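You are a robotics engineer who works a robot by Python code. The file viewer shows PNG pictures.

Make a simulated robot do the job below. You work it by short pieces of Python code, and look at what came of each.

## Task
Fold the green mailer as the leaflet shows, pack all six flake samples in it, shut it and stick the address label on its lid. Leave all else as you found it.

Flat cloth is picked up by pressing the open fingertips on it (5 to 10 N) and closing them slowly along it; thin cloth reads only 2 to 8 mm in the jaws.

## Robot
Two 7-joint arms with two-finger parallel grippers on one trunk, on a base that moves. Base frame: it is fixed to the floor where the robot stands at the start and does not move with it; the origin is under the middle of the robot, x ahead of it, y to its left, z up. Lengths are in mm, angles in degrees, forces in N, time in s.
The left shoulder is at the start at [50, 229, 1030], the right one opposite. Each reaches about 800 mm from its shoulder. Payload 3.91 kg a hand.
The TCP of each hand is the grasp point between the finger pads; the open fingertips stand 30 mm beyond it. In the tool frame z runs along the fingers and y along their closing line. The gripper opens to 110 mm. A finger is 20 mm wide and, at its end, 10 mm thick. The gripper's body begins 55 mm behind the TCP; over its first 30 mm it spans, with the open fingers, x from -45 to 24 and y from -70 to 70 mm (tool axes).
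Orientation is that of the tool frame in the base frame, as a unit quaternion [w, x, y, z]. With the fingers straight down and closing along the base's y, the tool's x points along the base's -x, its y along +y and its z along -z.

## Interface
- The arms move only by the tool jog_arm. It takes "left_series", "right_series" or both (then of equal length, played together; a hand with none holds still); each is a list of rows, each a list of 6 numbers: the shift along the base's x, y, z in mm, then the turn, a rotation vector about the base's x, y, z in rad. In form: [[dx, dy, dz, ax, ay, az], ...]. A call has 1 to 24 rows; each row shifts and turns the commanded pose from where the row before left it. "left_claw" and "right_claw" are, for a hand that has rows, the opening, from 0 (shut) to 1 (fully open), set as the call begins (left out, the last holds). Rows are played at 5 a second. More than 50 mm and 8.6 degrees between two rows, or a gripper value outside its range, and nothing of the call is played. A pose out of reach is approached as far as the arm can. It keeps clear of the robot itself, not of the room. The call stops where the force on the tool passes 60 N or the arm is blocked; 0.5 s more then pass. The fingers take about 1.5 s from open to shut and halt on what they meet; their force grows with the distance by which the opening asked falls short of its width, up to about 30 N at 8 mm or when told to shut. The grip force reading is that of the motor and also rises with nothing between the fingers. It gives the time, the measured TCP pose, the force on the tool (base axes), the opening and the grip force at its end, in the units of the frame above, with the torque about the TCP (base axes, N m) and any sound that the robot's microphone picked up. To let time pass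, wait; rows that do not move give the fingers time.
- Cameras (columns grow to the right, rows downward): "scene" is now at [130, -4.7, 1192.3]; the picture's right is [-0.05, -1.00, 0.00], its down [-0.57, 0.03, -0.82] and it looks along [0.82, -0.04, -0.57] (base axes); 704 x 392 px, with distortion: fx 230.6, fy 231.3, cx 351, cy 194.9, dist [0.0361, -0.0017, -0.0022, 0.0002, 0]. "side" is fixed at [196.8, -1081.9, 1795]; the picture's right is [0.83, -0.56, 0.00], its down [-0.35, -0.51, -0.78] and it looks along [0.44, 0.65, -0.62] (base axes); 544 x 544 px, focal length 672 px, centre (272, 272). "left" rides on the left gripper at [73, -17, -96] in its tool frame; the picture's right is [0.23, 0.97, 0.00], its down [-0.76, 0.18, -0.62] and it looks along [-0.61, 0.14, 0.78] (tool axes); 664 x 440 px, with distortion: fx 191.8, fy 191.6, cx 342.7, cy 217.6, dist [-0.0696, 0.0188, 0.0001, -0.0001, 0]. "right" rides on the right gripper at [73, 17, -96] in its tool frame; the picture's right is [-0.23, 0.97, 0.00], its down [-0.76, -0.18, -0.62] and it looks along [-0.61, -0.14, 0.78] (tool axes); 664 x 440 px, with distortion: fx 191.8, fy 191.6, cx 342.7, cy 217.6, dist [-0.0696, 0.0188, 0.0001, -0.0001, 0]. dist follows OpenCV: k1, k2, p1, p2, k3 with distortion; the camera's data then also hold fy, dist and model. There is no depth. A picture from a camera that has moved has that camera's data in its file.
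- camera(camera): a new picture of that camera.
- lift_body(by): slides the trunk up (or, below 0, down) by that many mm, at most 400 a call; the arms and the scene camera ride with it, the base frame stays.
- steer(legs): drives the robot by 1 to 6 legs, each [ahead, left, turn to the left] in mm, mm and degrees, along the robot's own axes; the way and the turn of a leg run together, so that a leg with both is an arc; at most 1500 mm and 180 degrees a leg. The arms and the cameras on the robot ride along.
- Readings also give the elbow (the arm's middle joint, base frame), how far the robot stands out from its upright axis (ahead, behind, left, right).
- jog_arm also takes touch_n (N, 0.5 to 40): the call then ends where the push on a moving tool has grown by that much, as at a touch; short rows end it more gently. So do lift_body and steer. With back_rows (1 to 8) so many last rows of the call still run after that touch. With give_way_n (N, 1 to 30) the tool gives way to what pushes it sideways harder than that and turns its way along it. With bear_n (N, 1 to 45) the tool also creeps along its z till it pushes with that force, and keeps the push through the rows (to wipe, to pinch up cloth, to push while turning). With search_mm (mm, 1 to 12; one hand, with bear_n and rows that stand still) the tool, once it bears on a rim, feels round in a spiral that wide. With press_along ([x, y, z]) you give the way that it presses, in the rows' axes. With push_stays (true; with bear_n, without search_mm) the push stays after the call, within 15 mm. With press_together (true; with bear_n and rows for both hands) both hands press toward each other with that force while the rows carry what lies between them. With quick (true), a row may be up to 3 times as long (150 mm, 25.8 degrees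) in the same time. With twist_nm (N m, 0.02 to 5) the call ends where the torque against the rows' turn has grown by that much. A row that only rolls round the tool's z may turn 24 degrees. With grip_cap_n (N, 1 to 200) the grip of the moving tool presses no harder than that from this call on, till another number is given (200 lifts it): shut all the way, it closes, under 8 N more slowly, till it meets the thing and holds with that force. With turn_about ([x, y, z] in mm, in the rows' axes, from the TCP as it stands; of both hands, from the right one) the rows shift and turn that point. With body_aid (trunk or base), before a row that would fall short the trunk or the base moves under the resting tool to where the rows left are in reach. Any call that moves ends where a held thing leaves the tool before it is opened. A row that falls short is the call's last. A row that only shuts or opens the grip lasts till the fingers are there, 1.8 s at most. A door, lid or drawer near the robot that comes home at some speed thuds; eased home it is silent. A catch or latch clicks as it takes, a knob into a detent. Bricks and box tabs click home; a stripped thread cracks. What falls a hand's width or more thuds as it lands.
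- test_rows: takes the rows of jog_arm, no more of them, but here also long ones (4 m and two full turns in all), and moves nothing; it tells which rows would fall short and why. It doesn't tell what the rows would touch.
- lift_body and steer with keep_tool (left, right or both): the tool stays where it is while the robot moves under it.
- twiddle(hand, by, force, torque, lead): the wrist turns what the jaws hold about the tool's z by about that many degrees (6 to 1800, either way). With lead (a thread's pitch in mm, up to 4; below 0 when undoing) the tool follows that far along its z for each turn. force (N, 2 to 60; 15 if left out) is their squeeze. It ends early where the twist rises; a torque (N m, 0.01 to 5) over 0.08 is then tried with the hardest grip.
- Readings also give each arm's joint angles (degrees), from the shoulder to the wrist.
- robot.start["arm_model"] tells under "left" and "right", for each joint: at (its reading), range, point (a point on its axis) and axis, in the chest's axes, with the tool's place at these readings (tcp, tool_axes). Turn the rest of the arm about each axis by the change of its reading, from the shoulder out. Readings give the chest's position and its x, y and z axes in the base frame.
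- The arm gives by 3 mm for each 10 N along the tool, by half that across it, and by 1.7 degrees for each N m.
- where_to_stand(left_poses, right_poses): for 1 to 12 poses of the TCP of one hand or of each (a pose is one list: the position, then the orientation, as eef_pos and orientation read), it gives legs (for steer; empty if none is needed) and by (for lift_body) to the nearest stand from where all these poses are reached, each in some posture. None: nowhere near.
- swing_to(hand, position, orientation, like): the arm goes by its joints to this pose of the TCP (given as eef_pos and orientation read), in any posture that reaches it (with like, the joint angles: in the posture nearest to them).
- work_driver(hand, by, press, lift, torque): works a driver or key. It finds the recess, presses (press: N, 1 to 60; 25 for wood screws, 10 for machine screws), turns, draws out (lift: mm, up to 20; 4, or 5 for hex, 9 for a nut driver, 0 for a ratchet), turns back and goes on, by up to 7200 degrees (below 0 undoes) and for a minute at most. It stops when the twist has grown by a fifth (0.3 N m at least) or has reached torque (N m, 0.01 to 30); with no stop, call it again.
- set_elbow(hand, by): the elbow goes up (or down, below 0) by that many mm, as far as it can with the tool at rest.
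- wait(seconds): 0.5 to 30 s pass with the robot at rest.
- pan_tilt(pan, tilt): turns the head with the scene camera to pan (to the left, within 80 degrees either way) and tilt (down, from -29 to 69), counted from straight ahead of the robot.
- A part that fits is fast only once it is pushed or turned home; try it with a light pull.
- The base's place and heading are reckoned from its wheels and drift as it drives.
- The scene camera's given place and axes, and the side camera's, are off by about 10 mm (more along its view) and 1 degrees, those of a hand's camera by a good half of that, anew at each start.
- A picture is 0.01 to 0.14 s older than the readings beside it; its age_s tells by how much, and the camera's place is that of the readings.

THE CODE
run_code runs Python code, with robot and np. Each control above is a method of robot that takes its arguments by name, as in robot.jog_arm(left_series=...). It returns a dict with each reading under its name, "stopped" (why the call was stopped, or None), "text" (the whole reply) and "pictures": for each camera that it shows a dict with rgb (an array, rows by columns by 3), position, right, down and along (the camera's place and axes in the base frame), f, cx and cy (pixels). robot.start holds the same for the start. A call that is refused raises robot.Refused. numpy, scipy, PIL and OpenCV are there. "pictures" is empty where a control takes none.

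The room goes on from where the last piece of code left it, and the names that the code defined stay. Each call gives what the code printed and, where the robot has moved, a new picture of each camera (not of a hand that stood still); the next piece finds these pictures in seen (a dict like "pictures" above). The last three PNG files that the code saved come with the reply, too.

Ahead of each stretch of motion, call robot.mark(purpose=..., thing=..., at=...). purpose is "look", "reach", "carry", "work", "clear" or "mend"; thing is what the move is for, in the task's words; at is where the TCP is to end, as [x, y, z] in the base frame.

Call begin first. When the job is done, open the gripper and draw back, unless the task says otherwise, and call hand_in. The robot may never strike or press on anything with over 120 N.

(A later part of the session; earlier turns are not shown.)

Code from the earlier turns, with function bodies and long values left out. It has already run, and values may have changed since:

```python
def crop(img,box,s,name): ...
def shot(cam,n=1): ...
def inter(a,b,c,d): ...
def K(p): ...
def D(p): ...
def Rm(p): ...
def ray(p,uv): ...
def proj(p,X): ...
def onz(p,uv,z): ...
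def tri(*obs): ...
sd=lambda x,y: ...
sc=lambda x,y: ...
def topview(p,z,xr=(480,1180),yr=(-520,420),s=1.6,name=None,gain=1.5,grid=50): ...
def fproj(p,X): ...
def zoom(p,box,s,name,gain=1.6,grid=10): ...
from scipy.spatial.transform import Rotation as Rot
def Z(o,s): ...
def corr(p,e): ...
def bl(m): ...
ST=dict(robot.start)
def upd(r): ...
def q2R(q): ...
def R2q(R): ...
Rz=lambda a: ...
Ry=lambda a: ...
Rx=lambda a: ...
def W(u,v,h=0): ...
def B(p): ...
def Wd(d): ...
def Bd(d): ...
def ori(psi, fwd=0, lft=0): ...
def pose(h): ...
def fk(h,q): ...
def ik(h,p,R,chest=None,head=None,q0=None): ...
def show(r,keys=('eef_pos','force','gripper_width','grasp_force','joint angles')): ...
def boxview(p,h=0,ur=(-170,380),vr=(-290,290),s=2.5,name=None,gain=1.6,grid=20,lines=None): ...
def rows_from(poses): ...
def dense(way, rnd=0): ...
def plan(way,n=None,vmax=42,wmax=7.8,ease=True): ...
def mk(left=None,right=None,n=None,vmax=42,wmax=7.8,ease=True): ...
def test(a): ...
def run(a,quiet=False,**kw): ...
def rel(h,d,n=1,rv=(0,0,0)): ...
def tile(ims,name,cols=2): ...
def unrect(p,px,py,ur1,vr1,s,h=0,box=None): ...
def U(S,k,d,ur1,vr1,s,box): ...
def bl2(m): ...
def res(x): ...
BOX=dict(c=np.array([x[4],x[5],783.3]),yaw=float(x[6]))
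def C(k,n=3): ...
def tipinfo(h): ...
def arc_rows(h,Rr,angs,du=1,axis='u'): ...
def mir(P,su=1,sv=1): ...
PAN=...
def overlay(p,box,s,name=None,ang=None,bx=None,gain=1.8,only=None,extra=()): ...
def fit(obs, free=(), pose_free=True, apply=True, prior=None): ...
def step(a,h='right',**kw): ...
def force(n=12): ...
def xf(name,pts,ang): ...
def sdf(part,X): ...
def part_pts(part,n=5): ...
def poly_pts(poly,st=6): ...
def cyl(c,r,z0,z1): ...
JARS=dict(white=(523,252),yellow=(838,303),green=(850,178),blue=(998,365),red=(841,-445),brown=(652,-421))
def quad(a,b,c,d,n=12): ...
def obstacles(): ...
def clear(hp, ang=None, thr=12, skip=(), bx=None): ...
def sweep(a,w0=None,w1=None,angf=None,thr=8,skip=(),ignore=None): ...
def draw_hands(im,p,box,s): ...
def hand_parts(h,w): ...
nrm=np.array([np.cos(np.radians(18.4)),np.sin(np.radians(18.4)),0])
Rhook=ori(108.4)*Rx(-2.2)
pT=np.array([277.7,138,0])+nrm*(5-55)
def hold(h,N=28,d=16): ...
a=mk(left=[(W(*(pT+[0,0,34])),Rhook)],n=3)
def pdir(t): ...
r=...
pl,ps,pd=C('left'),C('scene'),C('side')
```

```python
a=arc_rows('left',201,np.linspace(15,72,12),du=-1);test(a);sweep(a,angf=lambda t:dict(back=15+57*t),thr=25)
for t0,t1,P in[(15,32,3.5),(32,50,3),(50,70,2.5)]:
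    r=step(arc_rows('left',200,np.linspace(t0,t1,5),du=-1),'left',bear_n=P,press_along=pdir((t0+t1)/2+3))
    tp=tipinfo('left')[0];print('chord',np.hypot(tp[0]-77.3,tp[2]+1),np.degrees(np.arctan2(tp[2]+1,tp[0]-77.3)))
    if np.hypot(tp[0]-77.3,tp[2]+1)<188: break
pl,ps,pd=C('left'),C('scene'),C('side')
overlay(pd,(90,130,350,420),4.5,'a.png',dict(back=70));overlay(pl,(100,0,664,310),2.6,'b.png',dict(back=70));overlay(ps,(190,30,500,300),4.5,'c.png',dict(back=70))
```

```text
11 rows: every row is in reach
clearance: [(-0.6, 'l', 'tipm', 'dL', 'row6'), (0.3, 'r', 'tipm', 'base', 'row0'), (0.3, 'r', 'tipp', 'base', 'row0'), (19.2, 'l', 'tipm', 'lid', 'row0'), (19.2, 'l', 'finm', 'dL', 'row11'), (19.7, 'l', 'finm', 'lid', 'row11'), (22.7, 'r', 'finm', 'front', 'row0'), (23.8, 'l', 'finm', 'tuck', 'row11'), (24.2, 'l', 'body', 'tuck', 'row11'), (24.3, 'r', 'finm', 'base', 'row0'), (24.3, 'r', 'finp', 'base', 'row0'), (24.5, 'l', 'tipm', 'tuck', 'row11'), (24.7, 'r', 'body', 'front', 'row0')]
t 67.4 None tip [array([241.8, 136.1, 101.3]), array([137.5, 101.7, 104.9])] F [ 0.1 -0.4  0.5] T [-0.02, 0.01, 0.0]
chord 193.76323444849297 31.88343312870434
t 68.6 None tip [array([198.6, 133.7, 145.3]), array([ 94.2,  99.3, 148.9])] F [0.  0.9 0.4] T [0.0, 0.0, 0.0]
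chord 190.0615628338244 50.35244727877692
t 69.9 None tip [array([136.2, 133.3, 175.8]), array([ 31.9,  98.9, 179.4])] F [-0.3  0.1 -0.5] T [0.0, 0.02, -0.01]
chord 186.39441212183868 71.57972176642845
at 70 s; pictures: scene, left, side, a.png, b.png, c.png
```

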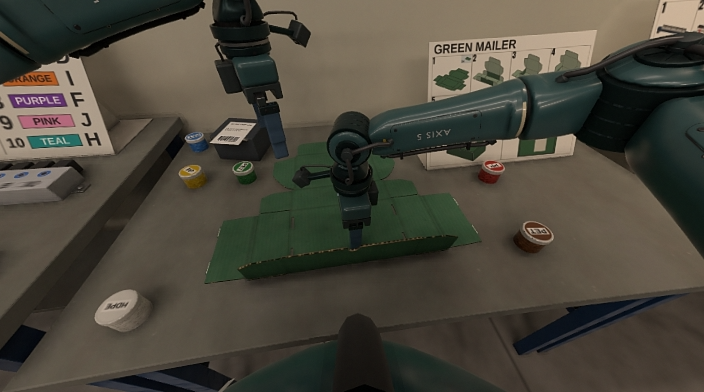

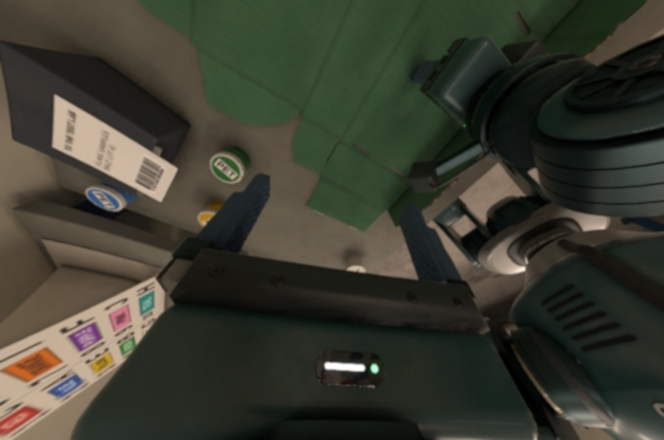

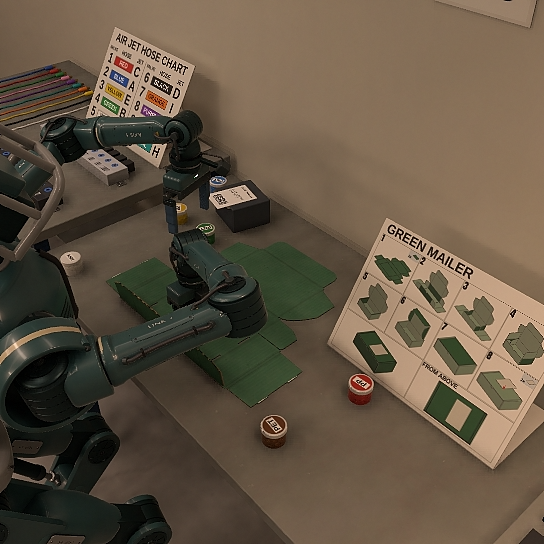

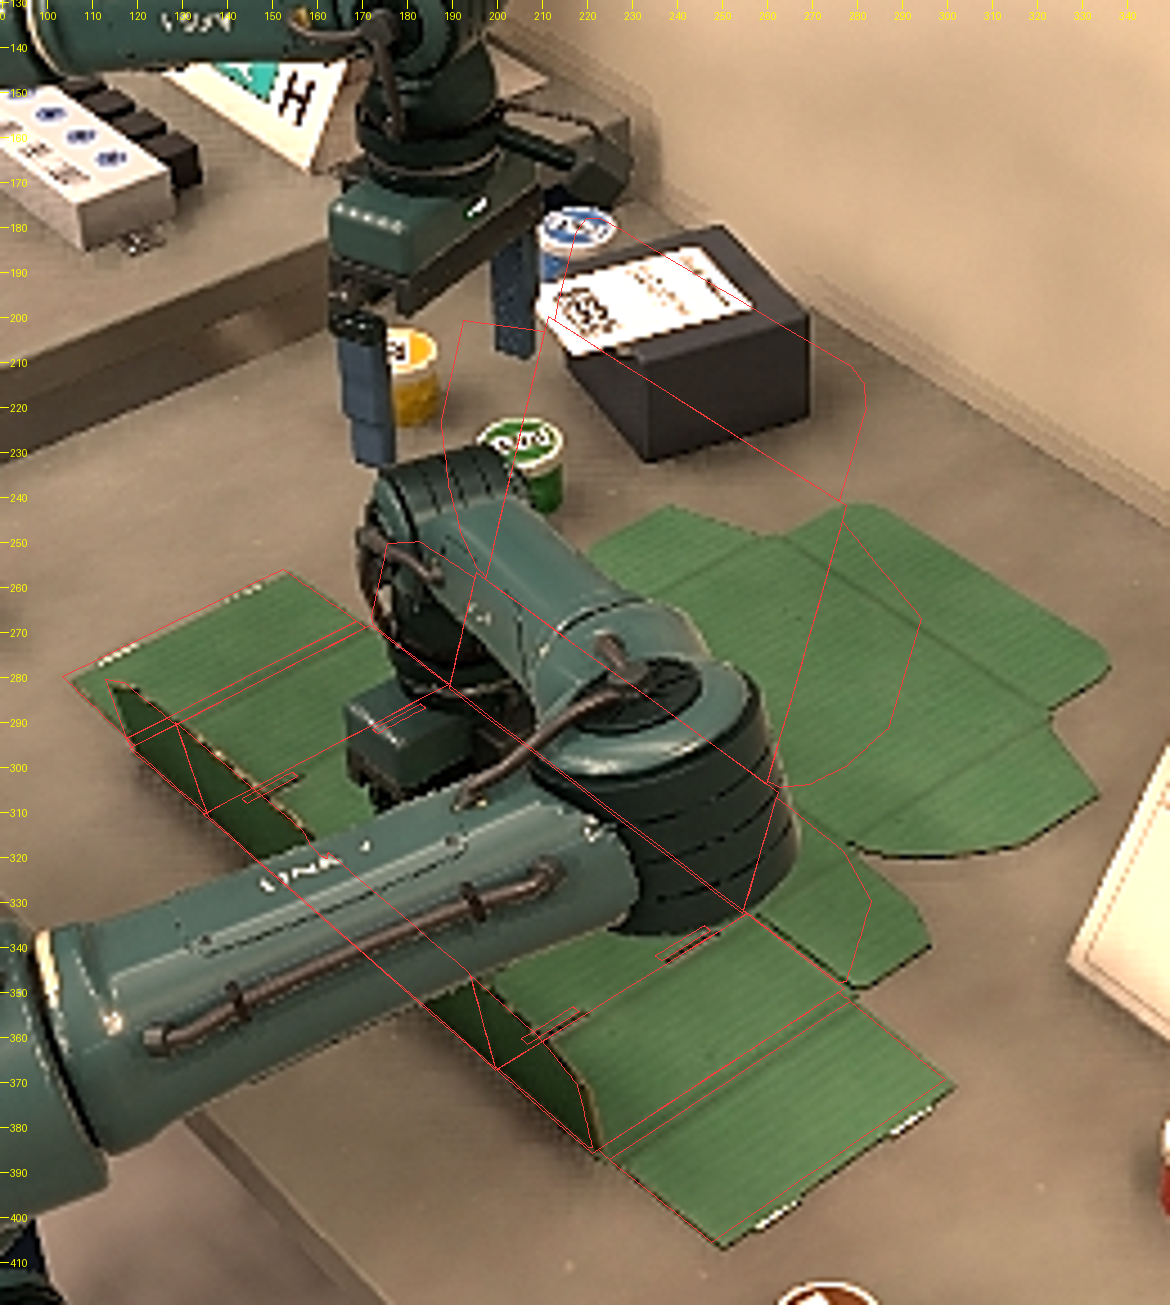

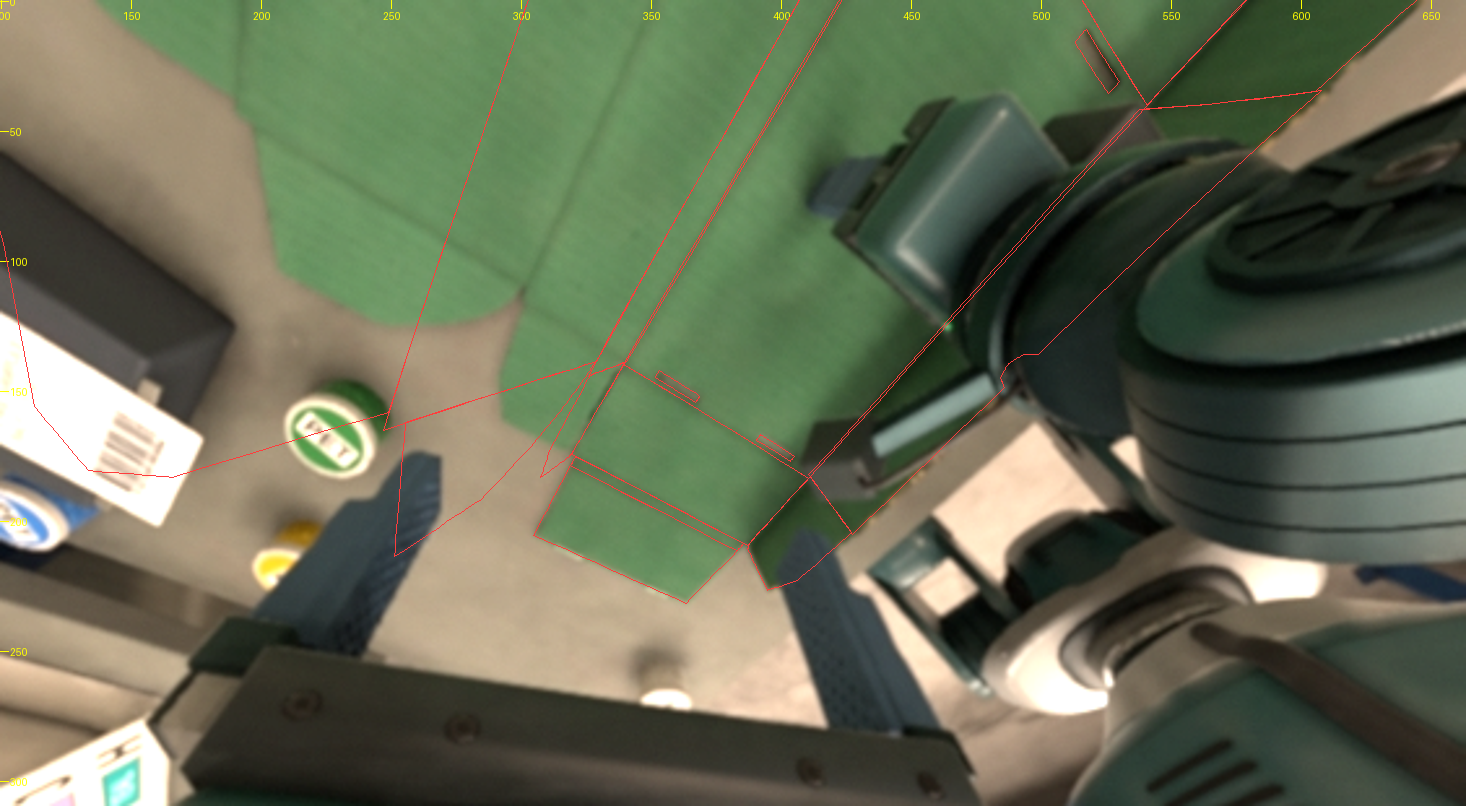

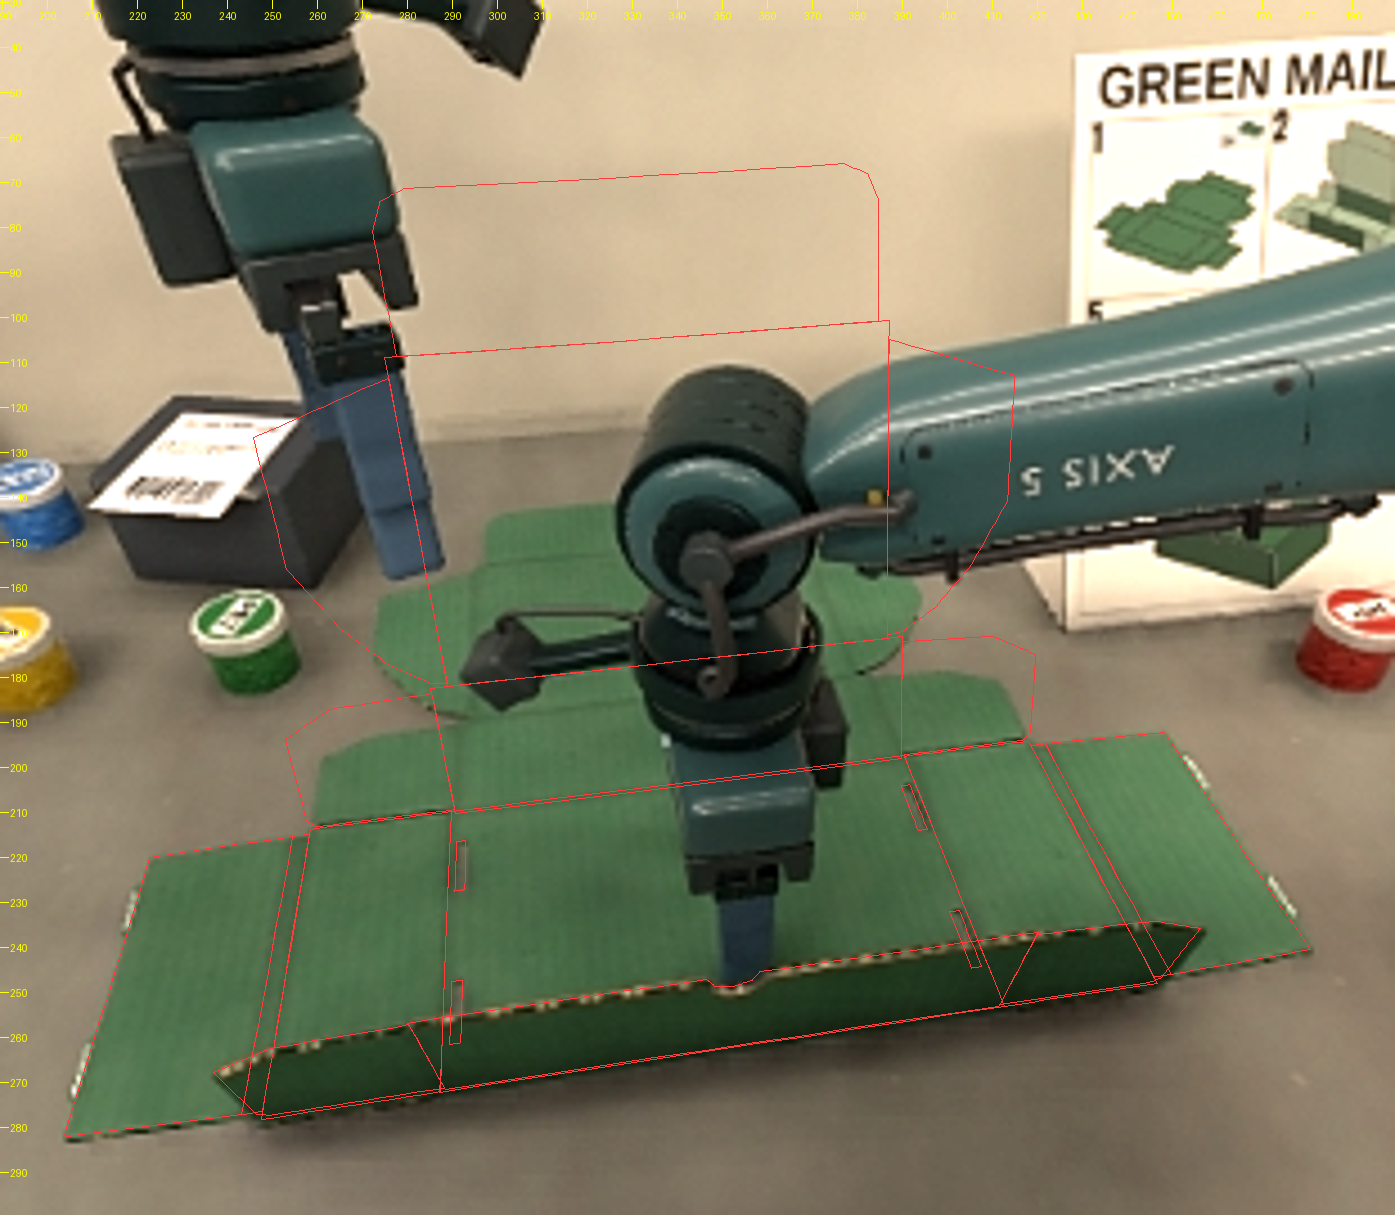

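```python
robot.mark(purpose='mend',thing='lid and back wall of the mailer (hook the edge again)',at=W(*(pT+[0,0,29])).tolist())
a=mk(left=[(W(*(pT+[-15,0,90])),Rhook),(W(*(pT+[0,0,42])),Rhook)]);sweep(a,thr=10)
r=step(a,'left')
pl=C('left')
boxview(pl,ur=(130,380),vr=(0,250),s=5,name='a.png',lines=[PAN[n][3]+PAN[n][3][:1] for n in PAN],grid=10)
```

```text
clearance: [(0.3, 'r', 'tipm', 'base', 'row0'), (0.3, 'r', 'tipp', 'base', 'row0')]
t 72.5 None tip [array([280.7, 138.3,   9.5]), array([176.6, 103.5,  14.4])] F [-0.6  0.5 -0.8] T [-0.02, 0.01, -0.03]
at 72 s; pictures: scene, left, side, a.png
```

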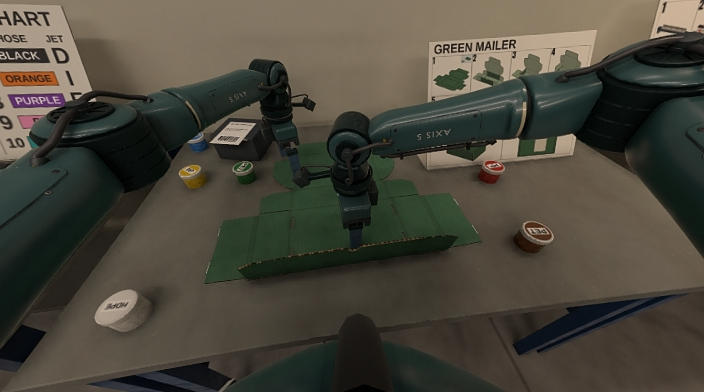

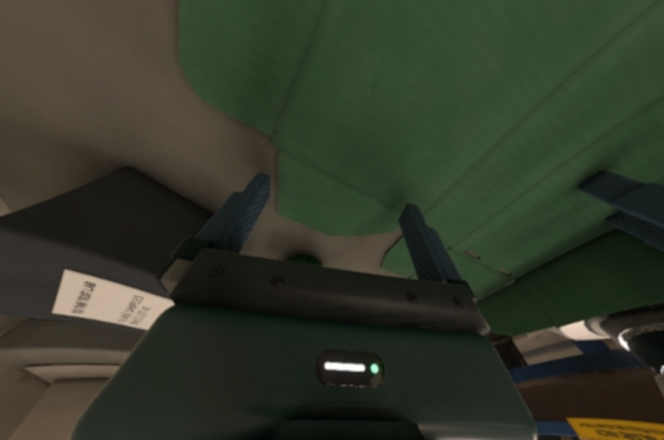

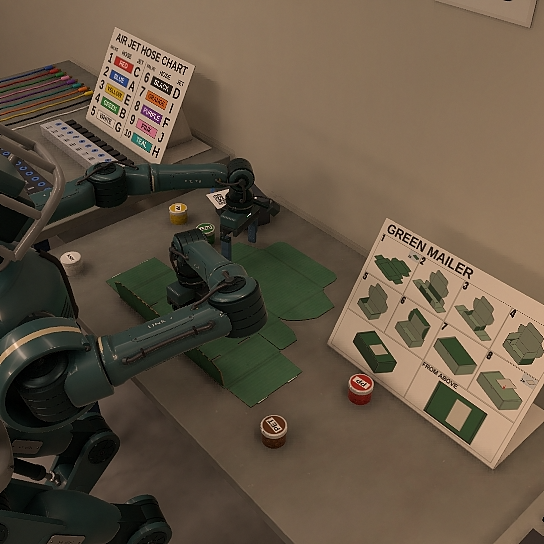

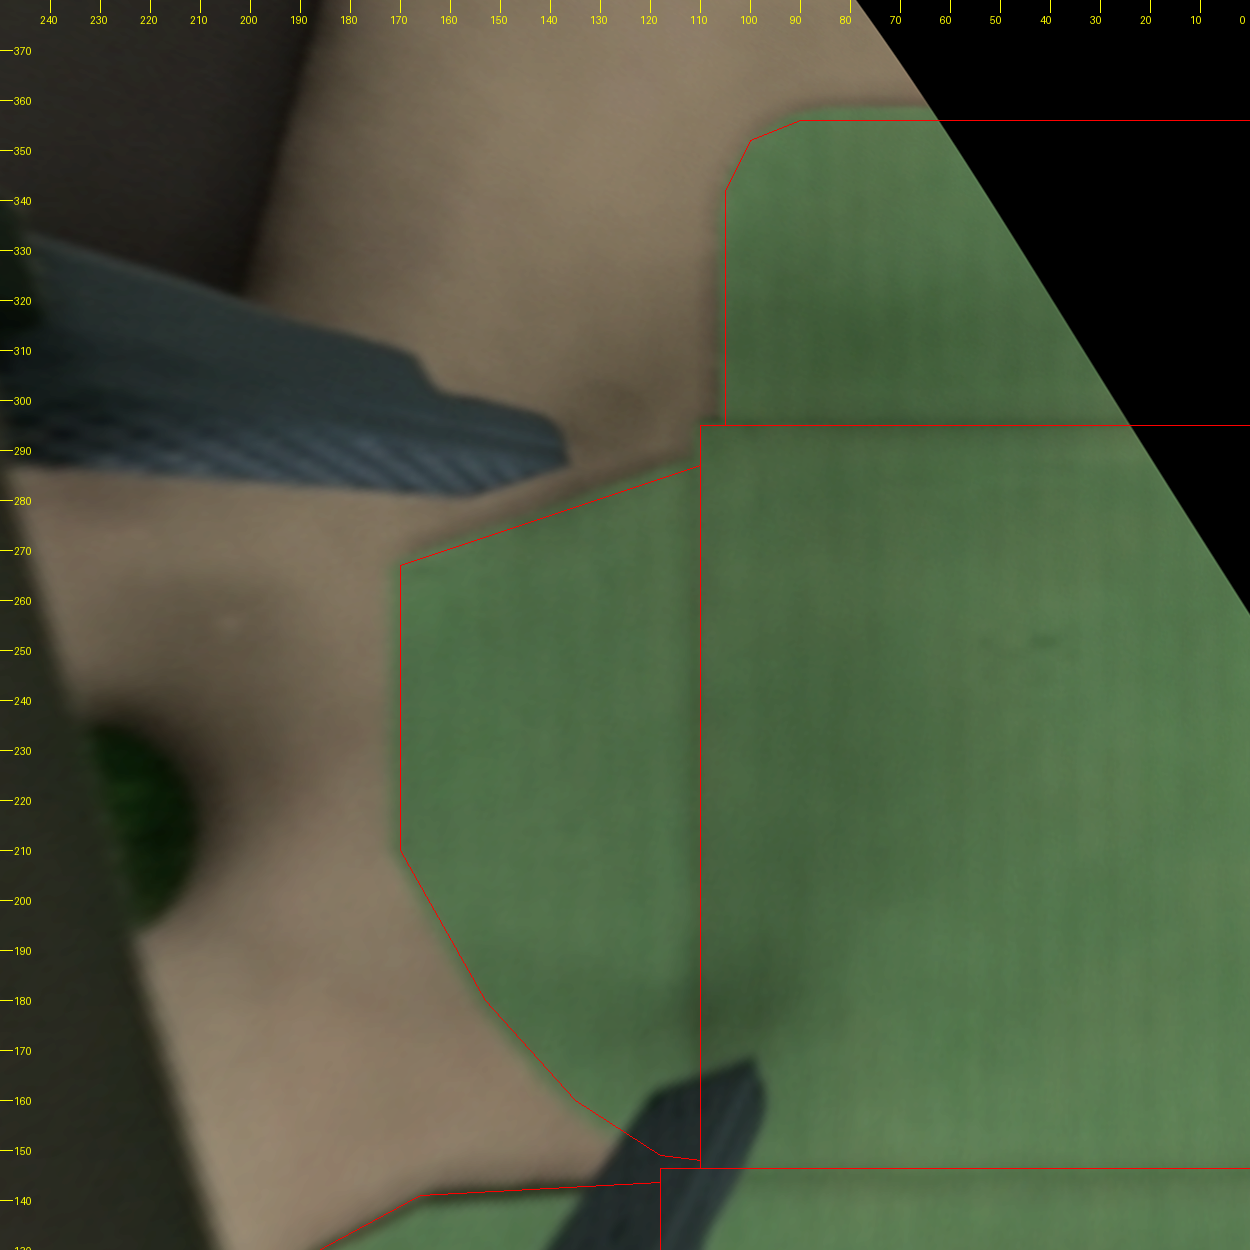

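```python
c0=np.array([279.,137.5,-2.]);hg=np.array([77.3,0,-1.2]);t0v=np.array([np.sin(np.radians(18.4)),-np.cos(np.radians(18.4)),0])
def lidpose(th,depth=0,w=110,tilt=-2.2):
    Q=Ry(-th);c=hg+Q.apply(c0-hg);x=Q.apply(t0v);y=np.cross([0,0,-1.],x);y/=np.linalg.norm(y);z=np.cross(x,y)
    R=Rz(BOX['yaw'])*Rot.from_matrix(np.array([x,y,z]).T)*Rx(tilt)
    return W(*c)-R.apply([0,-w/2,30-depth]),R
print((lidpose(0)[1]*Rhook.inv()).magnitude())
a=mk(left=[(W(*(pT+[1,0,34])),Rhook)],n=3); a['left_series']+=rel('left',(0,0,-4),4)['left_series']
r=step(a,'left',touch_n=4)
r=step(rel('left',(0,0,0),4),'left',bear_n=3)
robot.mark(purpose='work',thing='back wall of the mailer (fold up)',at=lidpose(70)[0].tolist())
r=step(rel('left',-3*nrm,4),'left',bear_n=7,press_along=pdir(0))
def lift(seq):
    for angs,P in seq:
        r=step({'left_series':rows_from([lidpose(t) for t in angs])},'left',bear_n=P,press_along=pdir(np.mean(angs)))
        tp=tipinfo('left')[0];ch=np.hypot(tp[0]-77.3,tp[2]+1);print('  chord %.1f'%ch,'ang %.1f'%np.degrees(np.arctan2(tp[2]+1,tp[0]-77.3)))
        if np.linalg.norm(r['left_force'])<2 or ch<190: return False
    return True
ok=lift([([0,.4,1.2,2.5,4,6,8,10,12],6.5),(np.linspace(12,28,9),6)])
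pl,pd=C('left'),C('side')
overlay(pd,(90,130,350,420),4.5,'a.png',dict(back=28));overlay(pl,(100,0,664,310),2.6,'b.png',dict(back=28));zoom(pl,(230,140,330,240),10,'c.png',2.2)
```

```text
0.0
t 74.0 None tip [array([283.6, 140.4,  -2.1]), array([179.5, 105.5,   1.7])] F [ 0.3 -0.5 -0.2] T [-0.02, 0.01, 0.0]
t 75.0 None tip [array([283. , 140.4,  -4.1]), array([179. , 105.3,  -0.7])] F [-1.4  0.3  2.5] T [0.07, -0.13, 0.0]
t 76.0 None tip [array([277.7, 136.8,  -3.5]), array([173.5, 101.7,  -0.7])] F [2.9 0.5 3.5] T [0.09, -0.2, -0.06]
t 78.0 None tip [array([273.4, 138.7,  36.1]), array([168.9, 104.7,  39.6])] F [4.9 1.7 0.3] T [0.03, -0.22, 0.03]
  chord 199.6 ang 10.7
t 80.1 None tip [array([251.7, 136.8,  89.2]), array([146.1, 106. ,  93.1])] F [ 0.  -0.6  0.4] T [-0.0, -0.03, 0.02]
  chord 196.3 ang 27.3
at 80 s; pictures: scene, left, side, a.png, b.png, c.png
```

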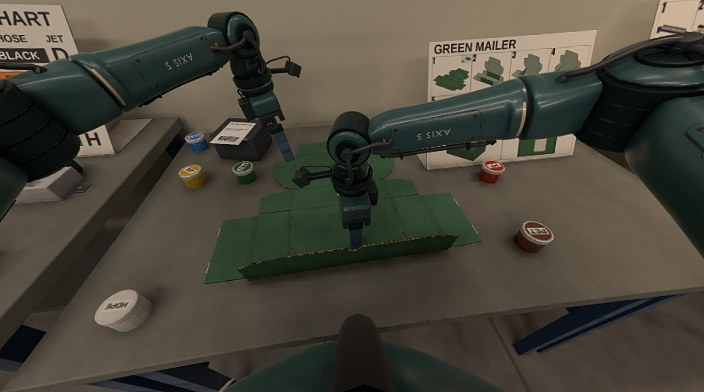

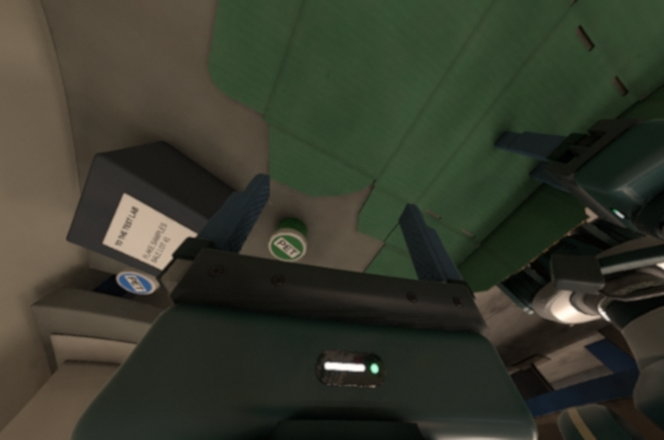

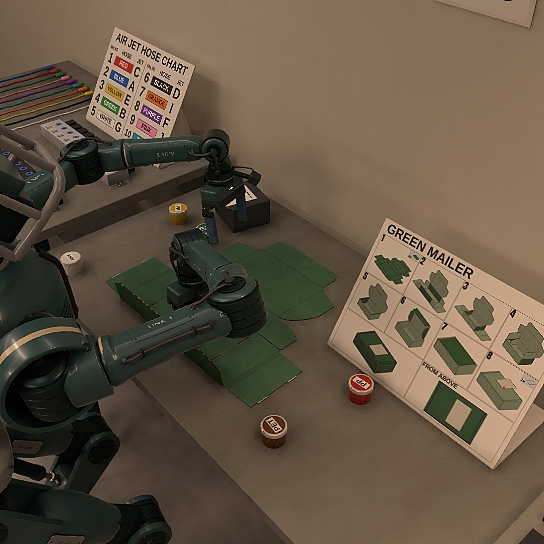

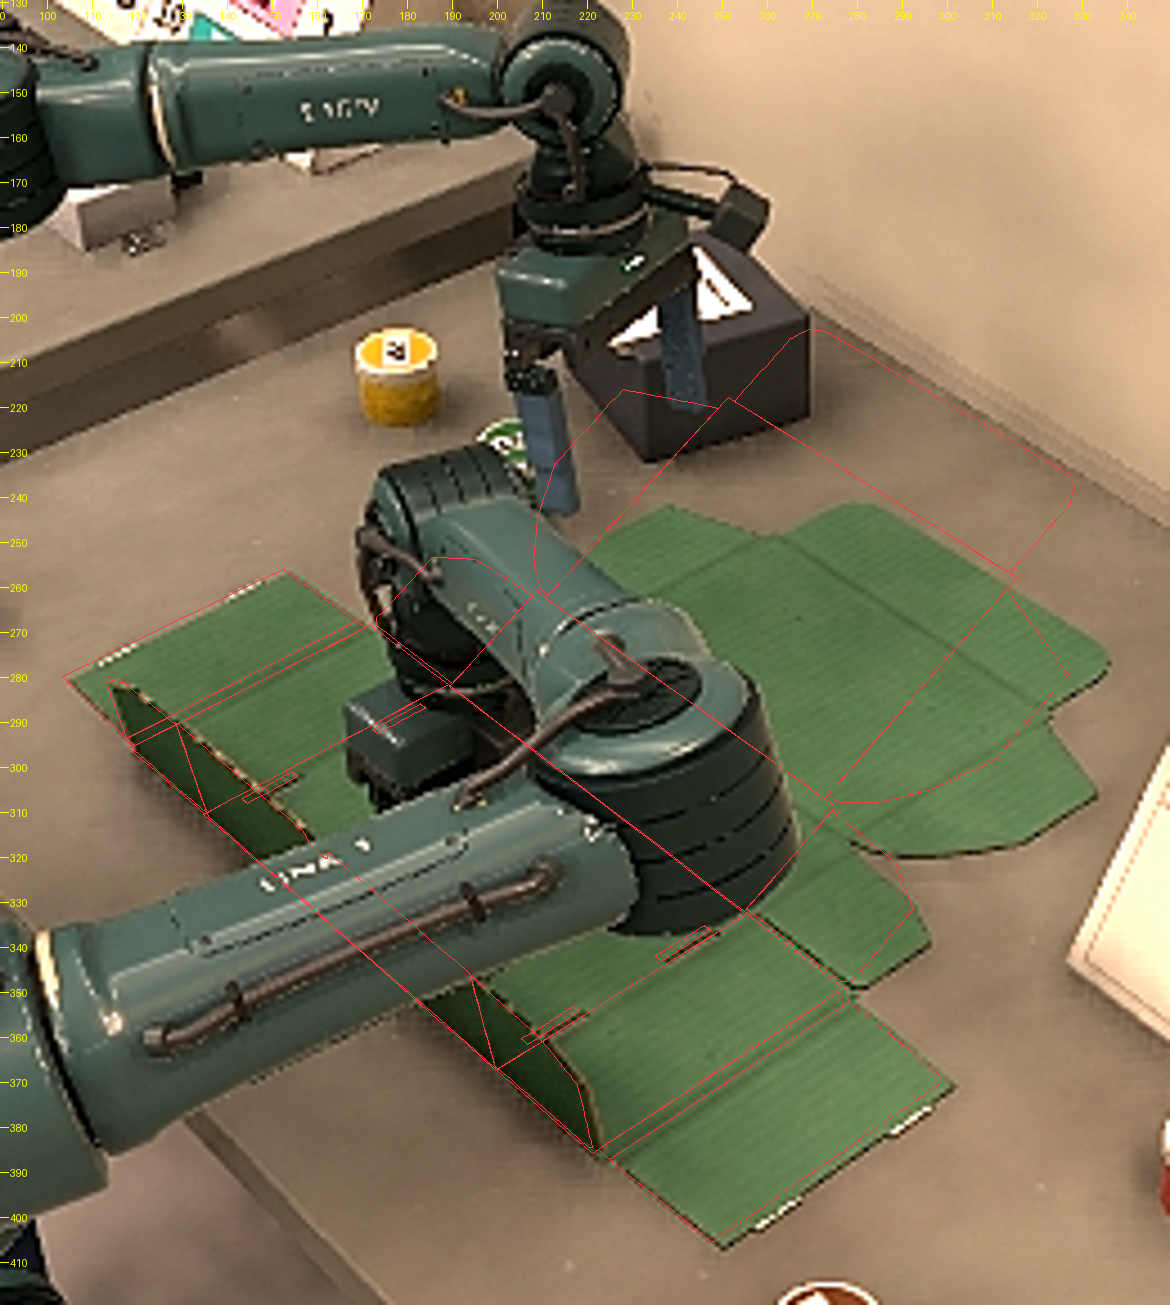

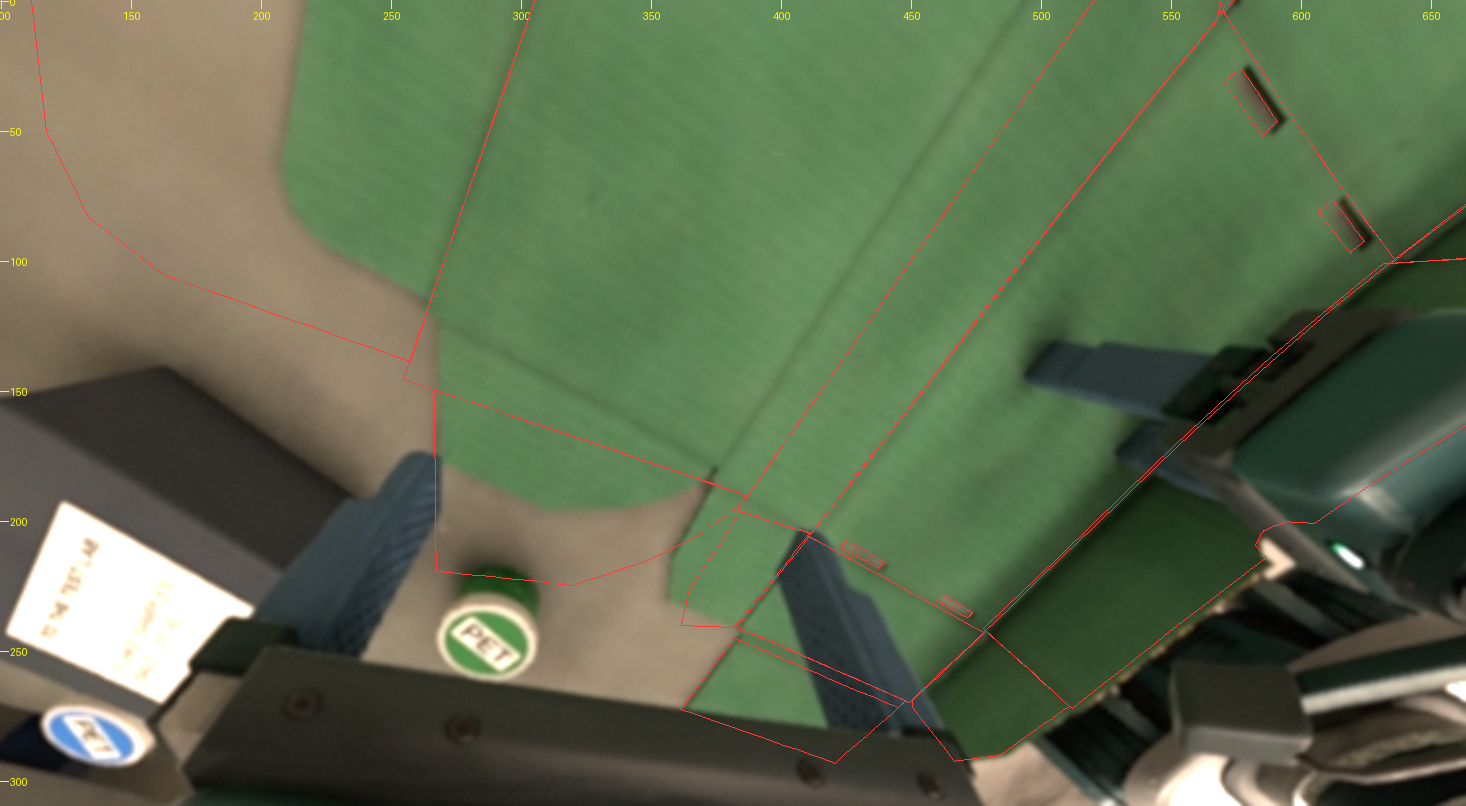

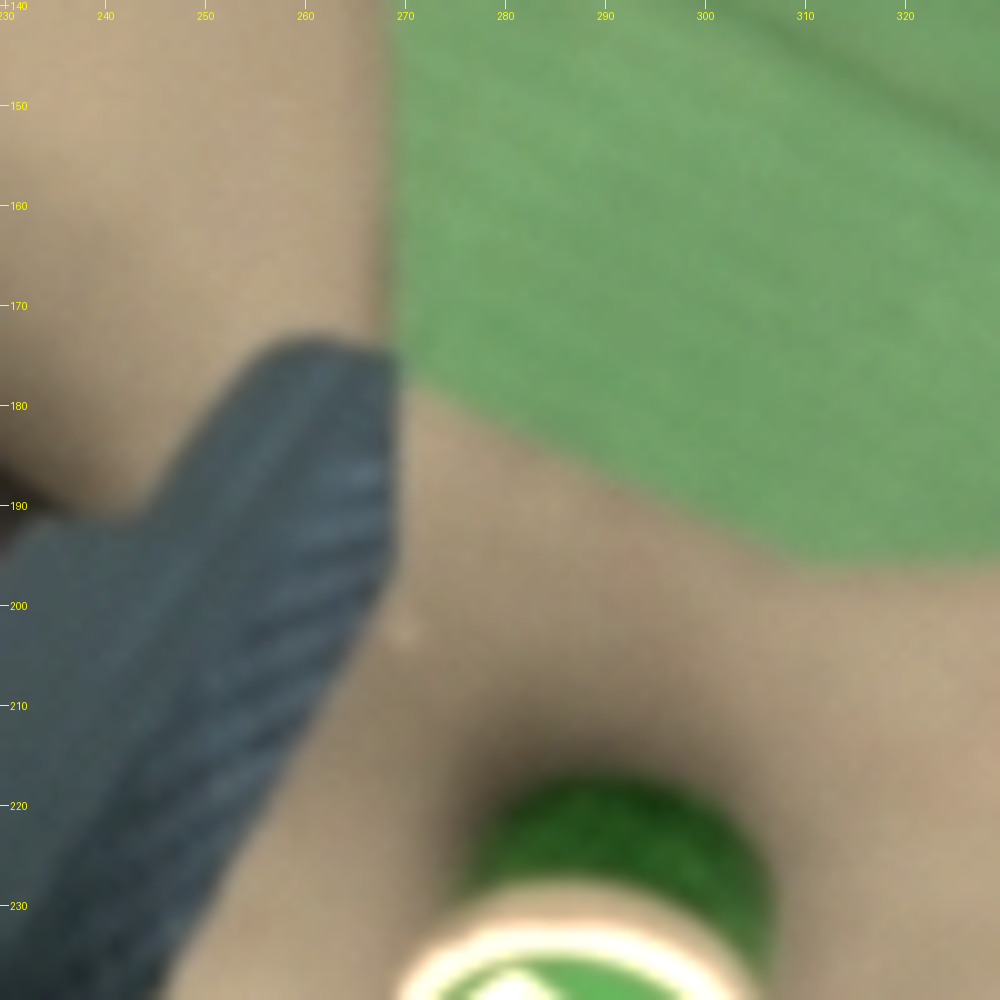

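```python
ps=C('scene',6);pd=C('side',6);pl=C('left',4)
overlay(pl,(180,0,664,260),3.1,'a.png');overlay(pd,(200,225,350,365),9,'b.png');print(ST['chest position'],ST['trunk travel left (down, up)'])
```

```text
[257.3, -94.7, 1030.7] [-250.0, 253.0]
at 80 s; pictures: a.png, b.png
```

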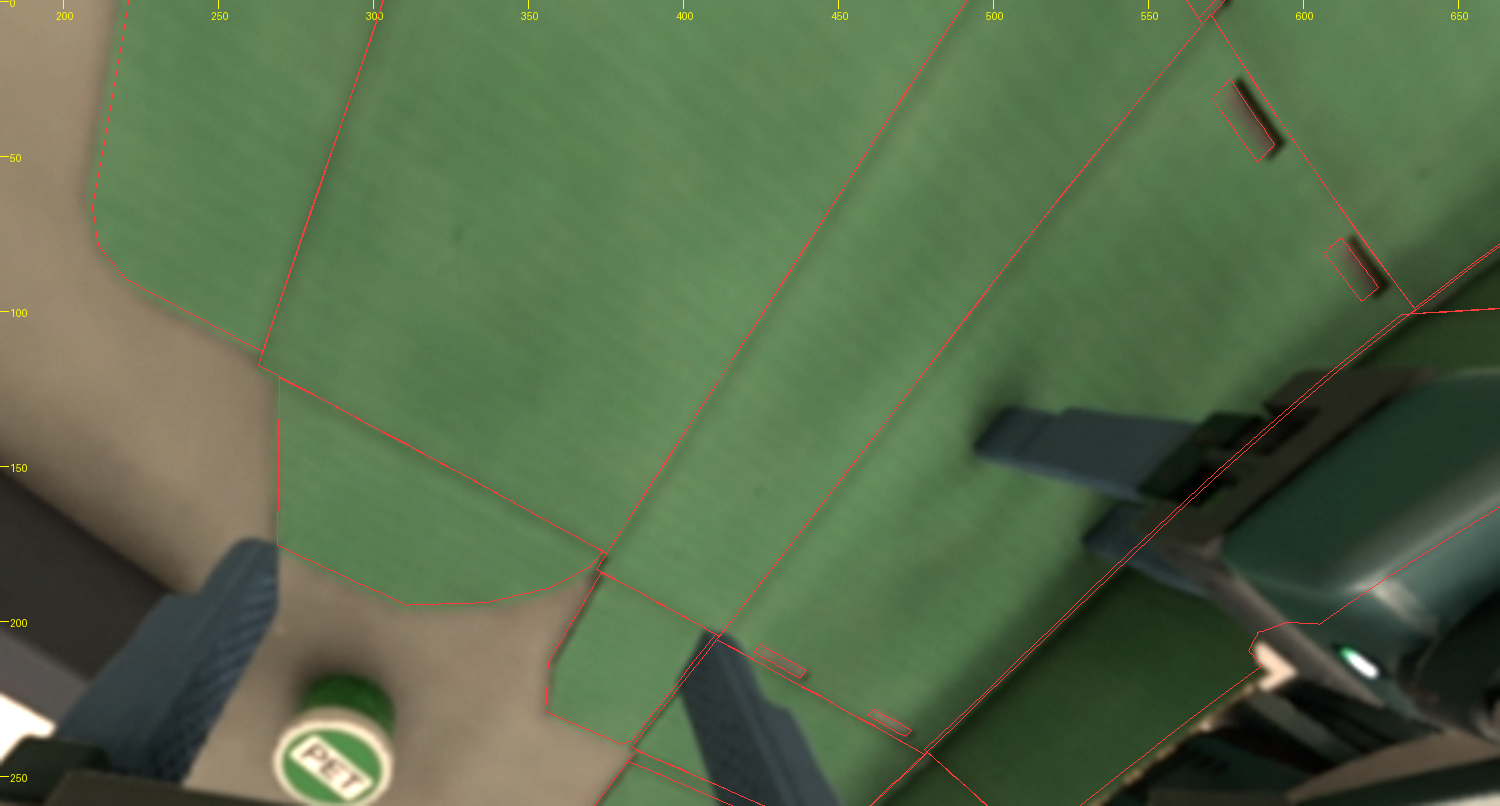

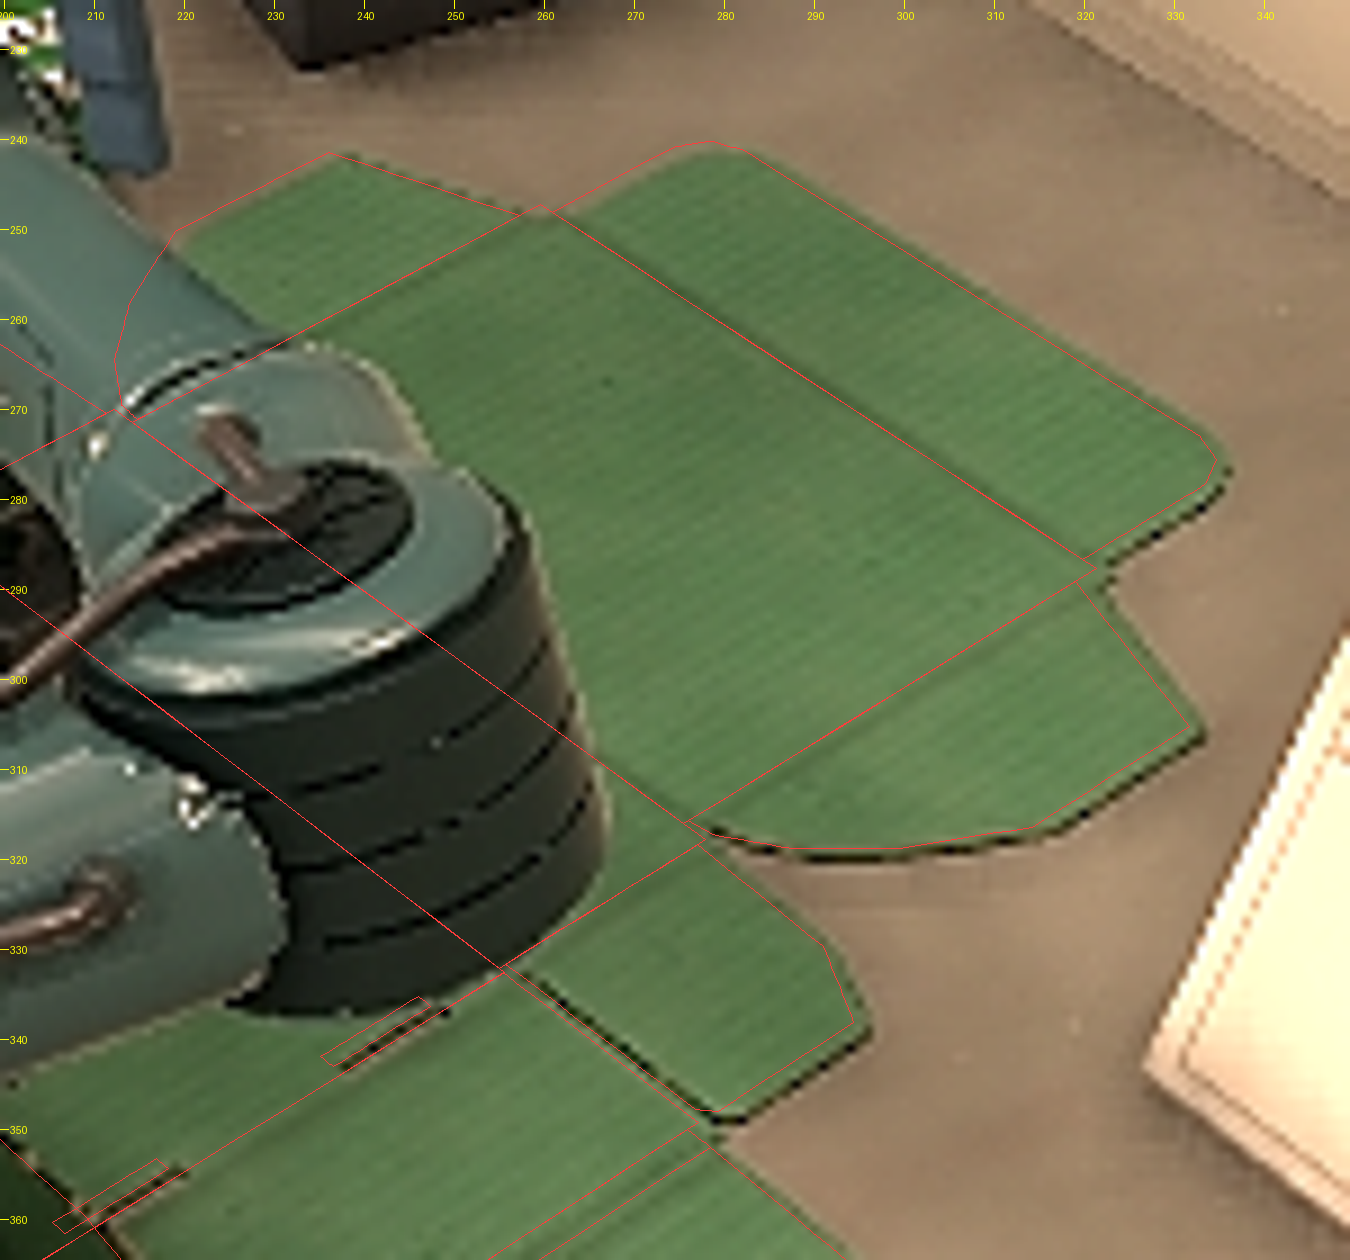

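```python
robot.mark(purpose='mend',thing='lid and back wall of the mailer (hook the edge again)',at=W(*(pT+[0,0,29])).tolist())
a=mk(left=[(W(*(pT+[0,0,60])),Rhook),(W(*(pT+[2,0,33])),Rhook)],n=5)
r=step(a,'left')
r=step(rel('left',(0,0,-3),4),'left',bear_n=2.5)
robot.mark(purpose='work',thing='back wall of the mailer (fold up)',at=lidpose(70)[0].tolist())
r=step(rel('left',-3*nrm,5),'left',bear_n=10,press_along=pdir(0))
angs=np.r_[0,.5,1.5,3,np.linspace(5,46,20)]
ok=lift([(angs,10)])
pl,pd=C('left'),C('side')
overlay(pd,(90,130,350,420),4.5,'a.png',dict(back=45));overlay(pl,(100,0,664,310),2.6,'b.png',dict(back=45))
```

```text
t 81.5 None tip [array([283.6, 137.9,   1.1]), array([179.2, 103.5,   5.5])] F [-1.2 -0.2 -0.5] T [-0.01, 0.0, 0.0]
t 82.8 None tip [array([284.6, 138. ,  -3.6]), array([180.2, 103.4,   0.1])] F [0.7 1.  4.4] T [0.1, -0.27, 0.04]
t 84.1 None tip [array([277.8, 136.2,  -4.7]), array([173.5, 101.6,  -1.7])] F [10.4  0.3  2.6] T [0.05, -0.34, -0.06]
t 89.1 None tip [array([212. , 136.6, 138.6]), array([104.9, 111.7, 142.4])] F [ 2.9  2.6 -0.3] T [0.05, -0.11, 0.13]
  chord 194.0 ang 46.0
at 89 s; pictures: scene, left, side, a.png, b.png
```

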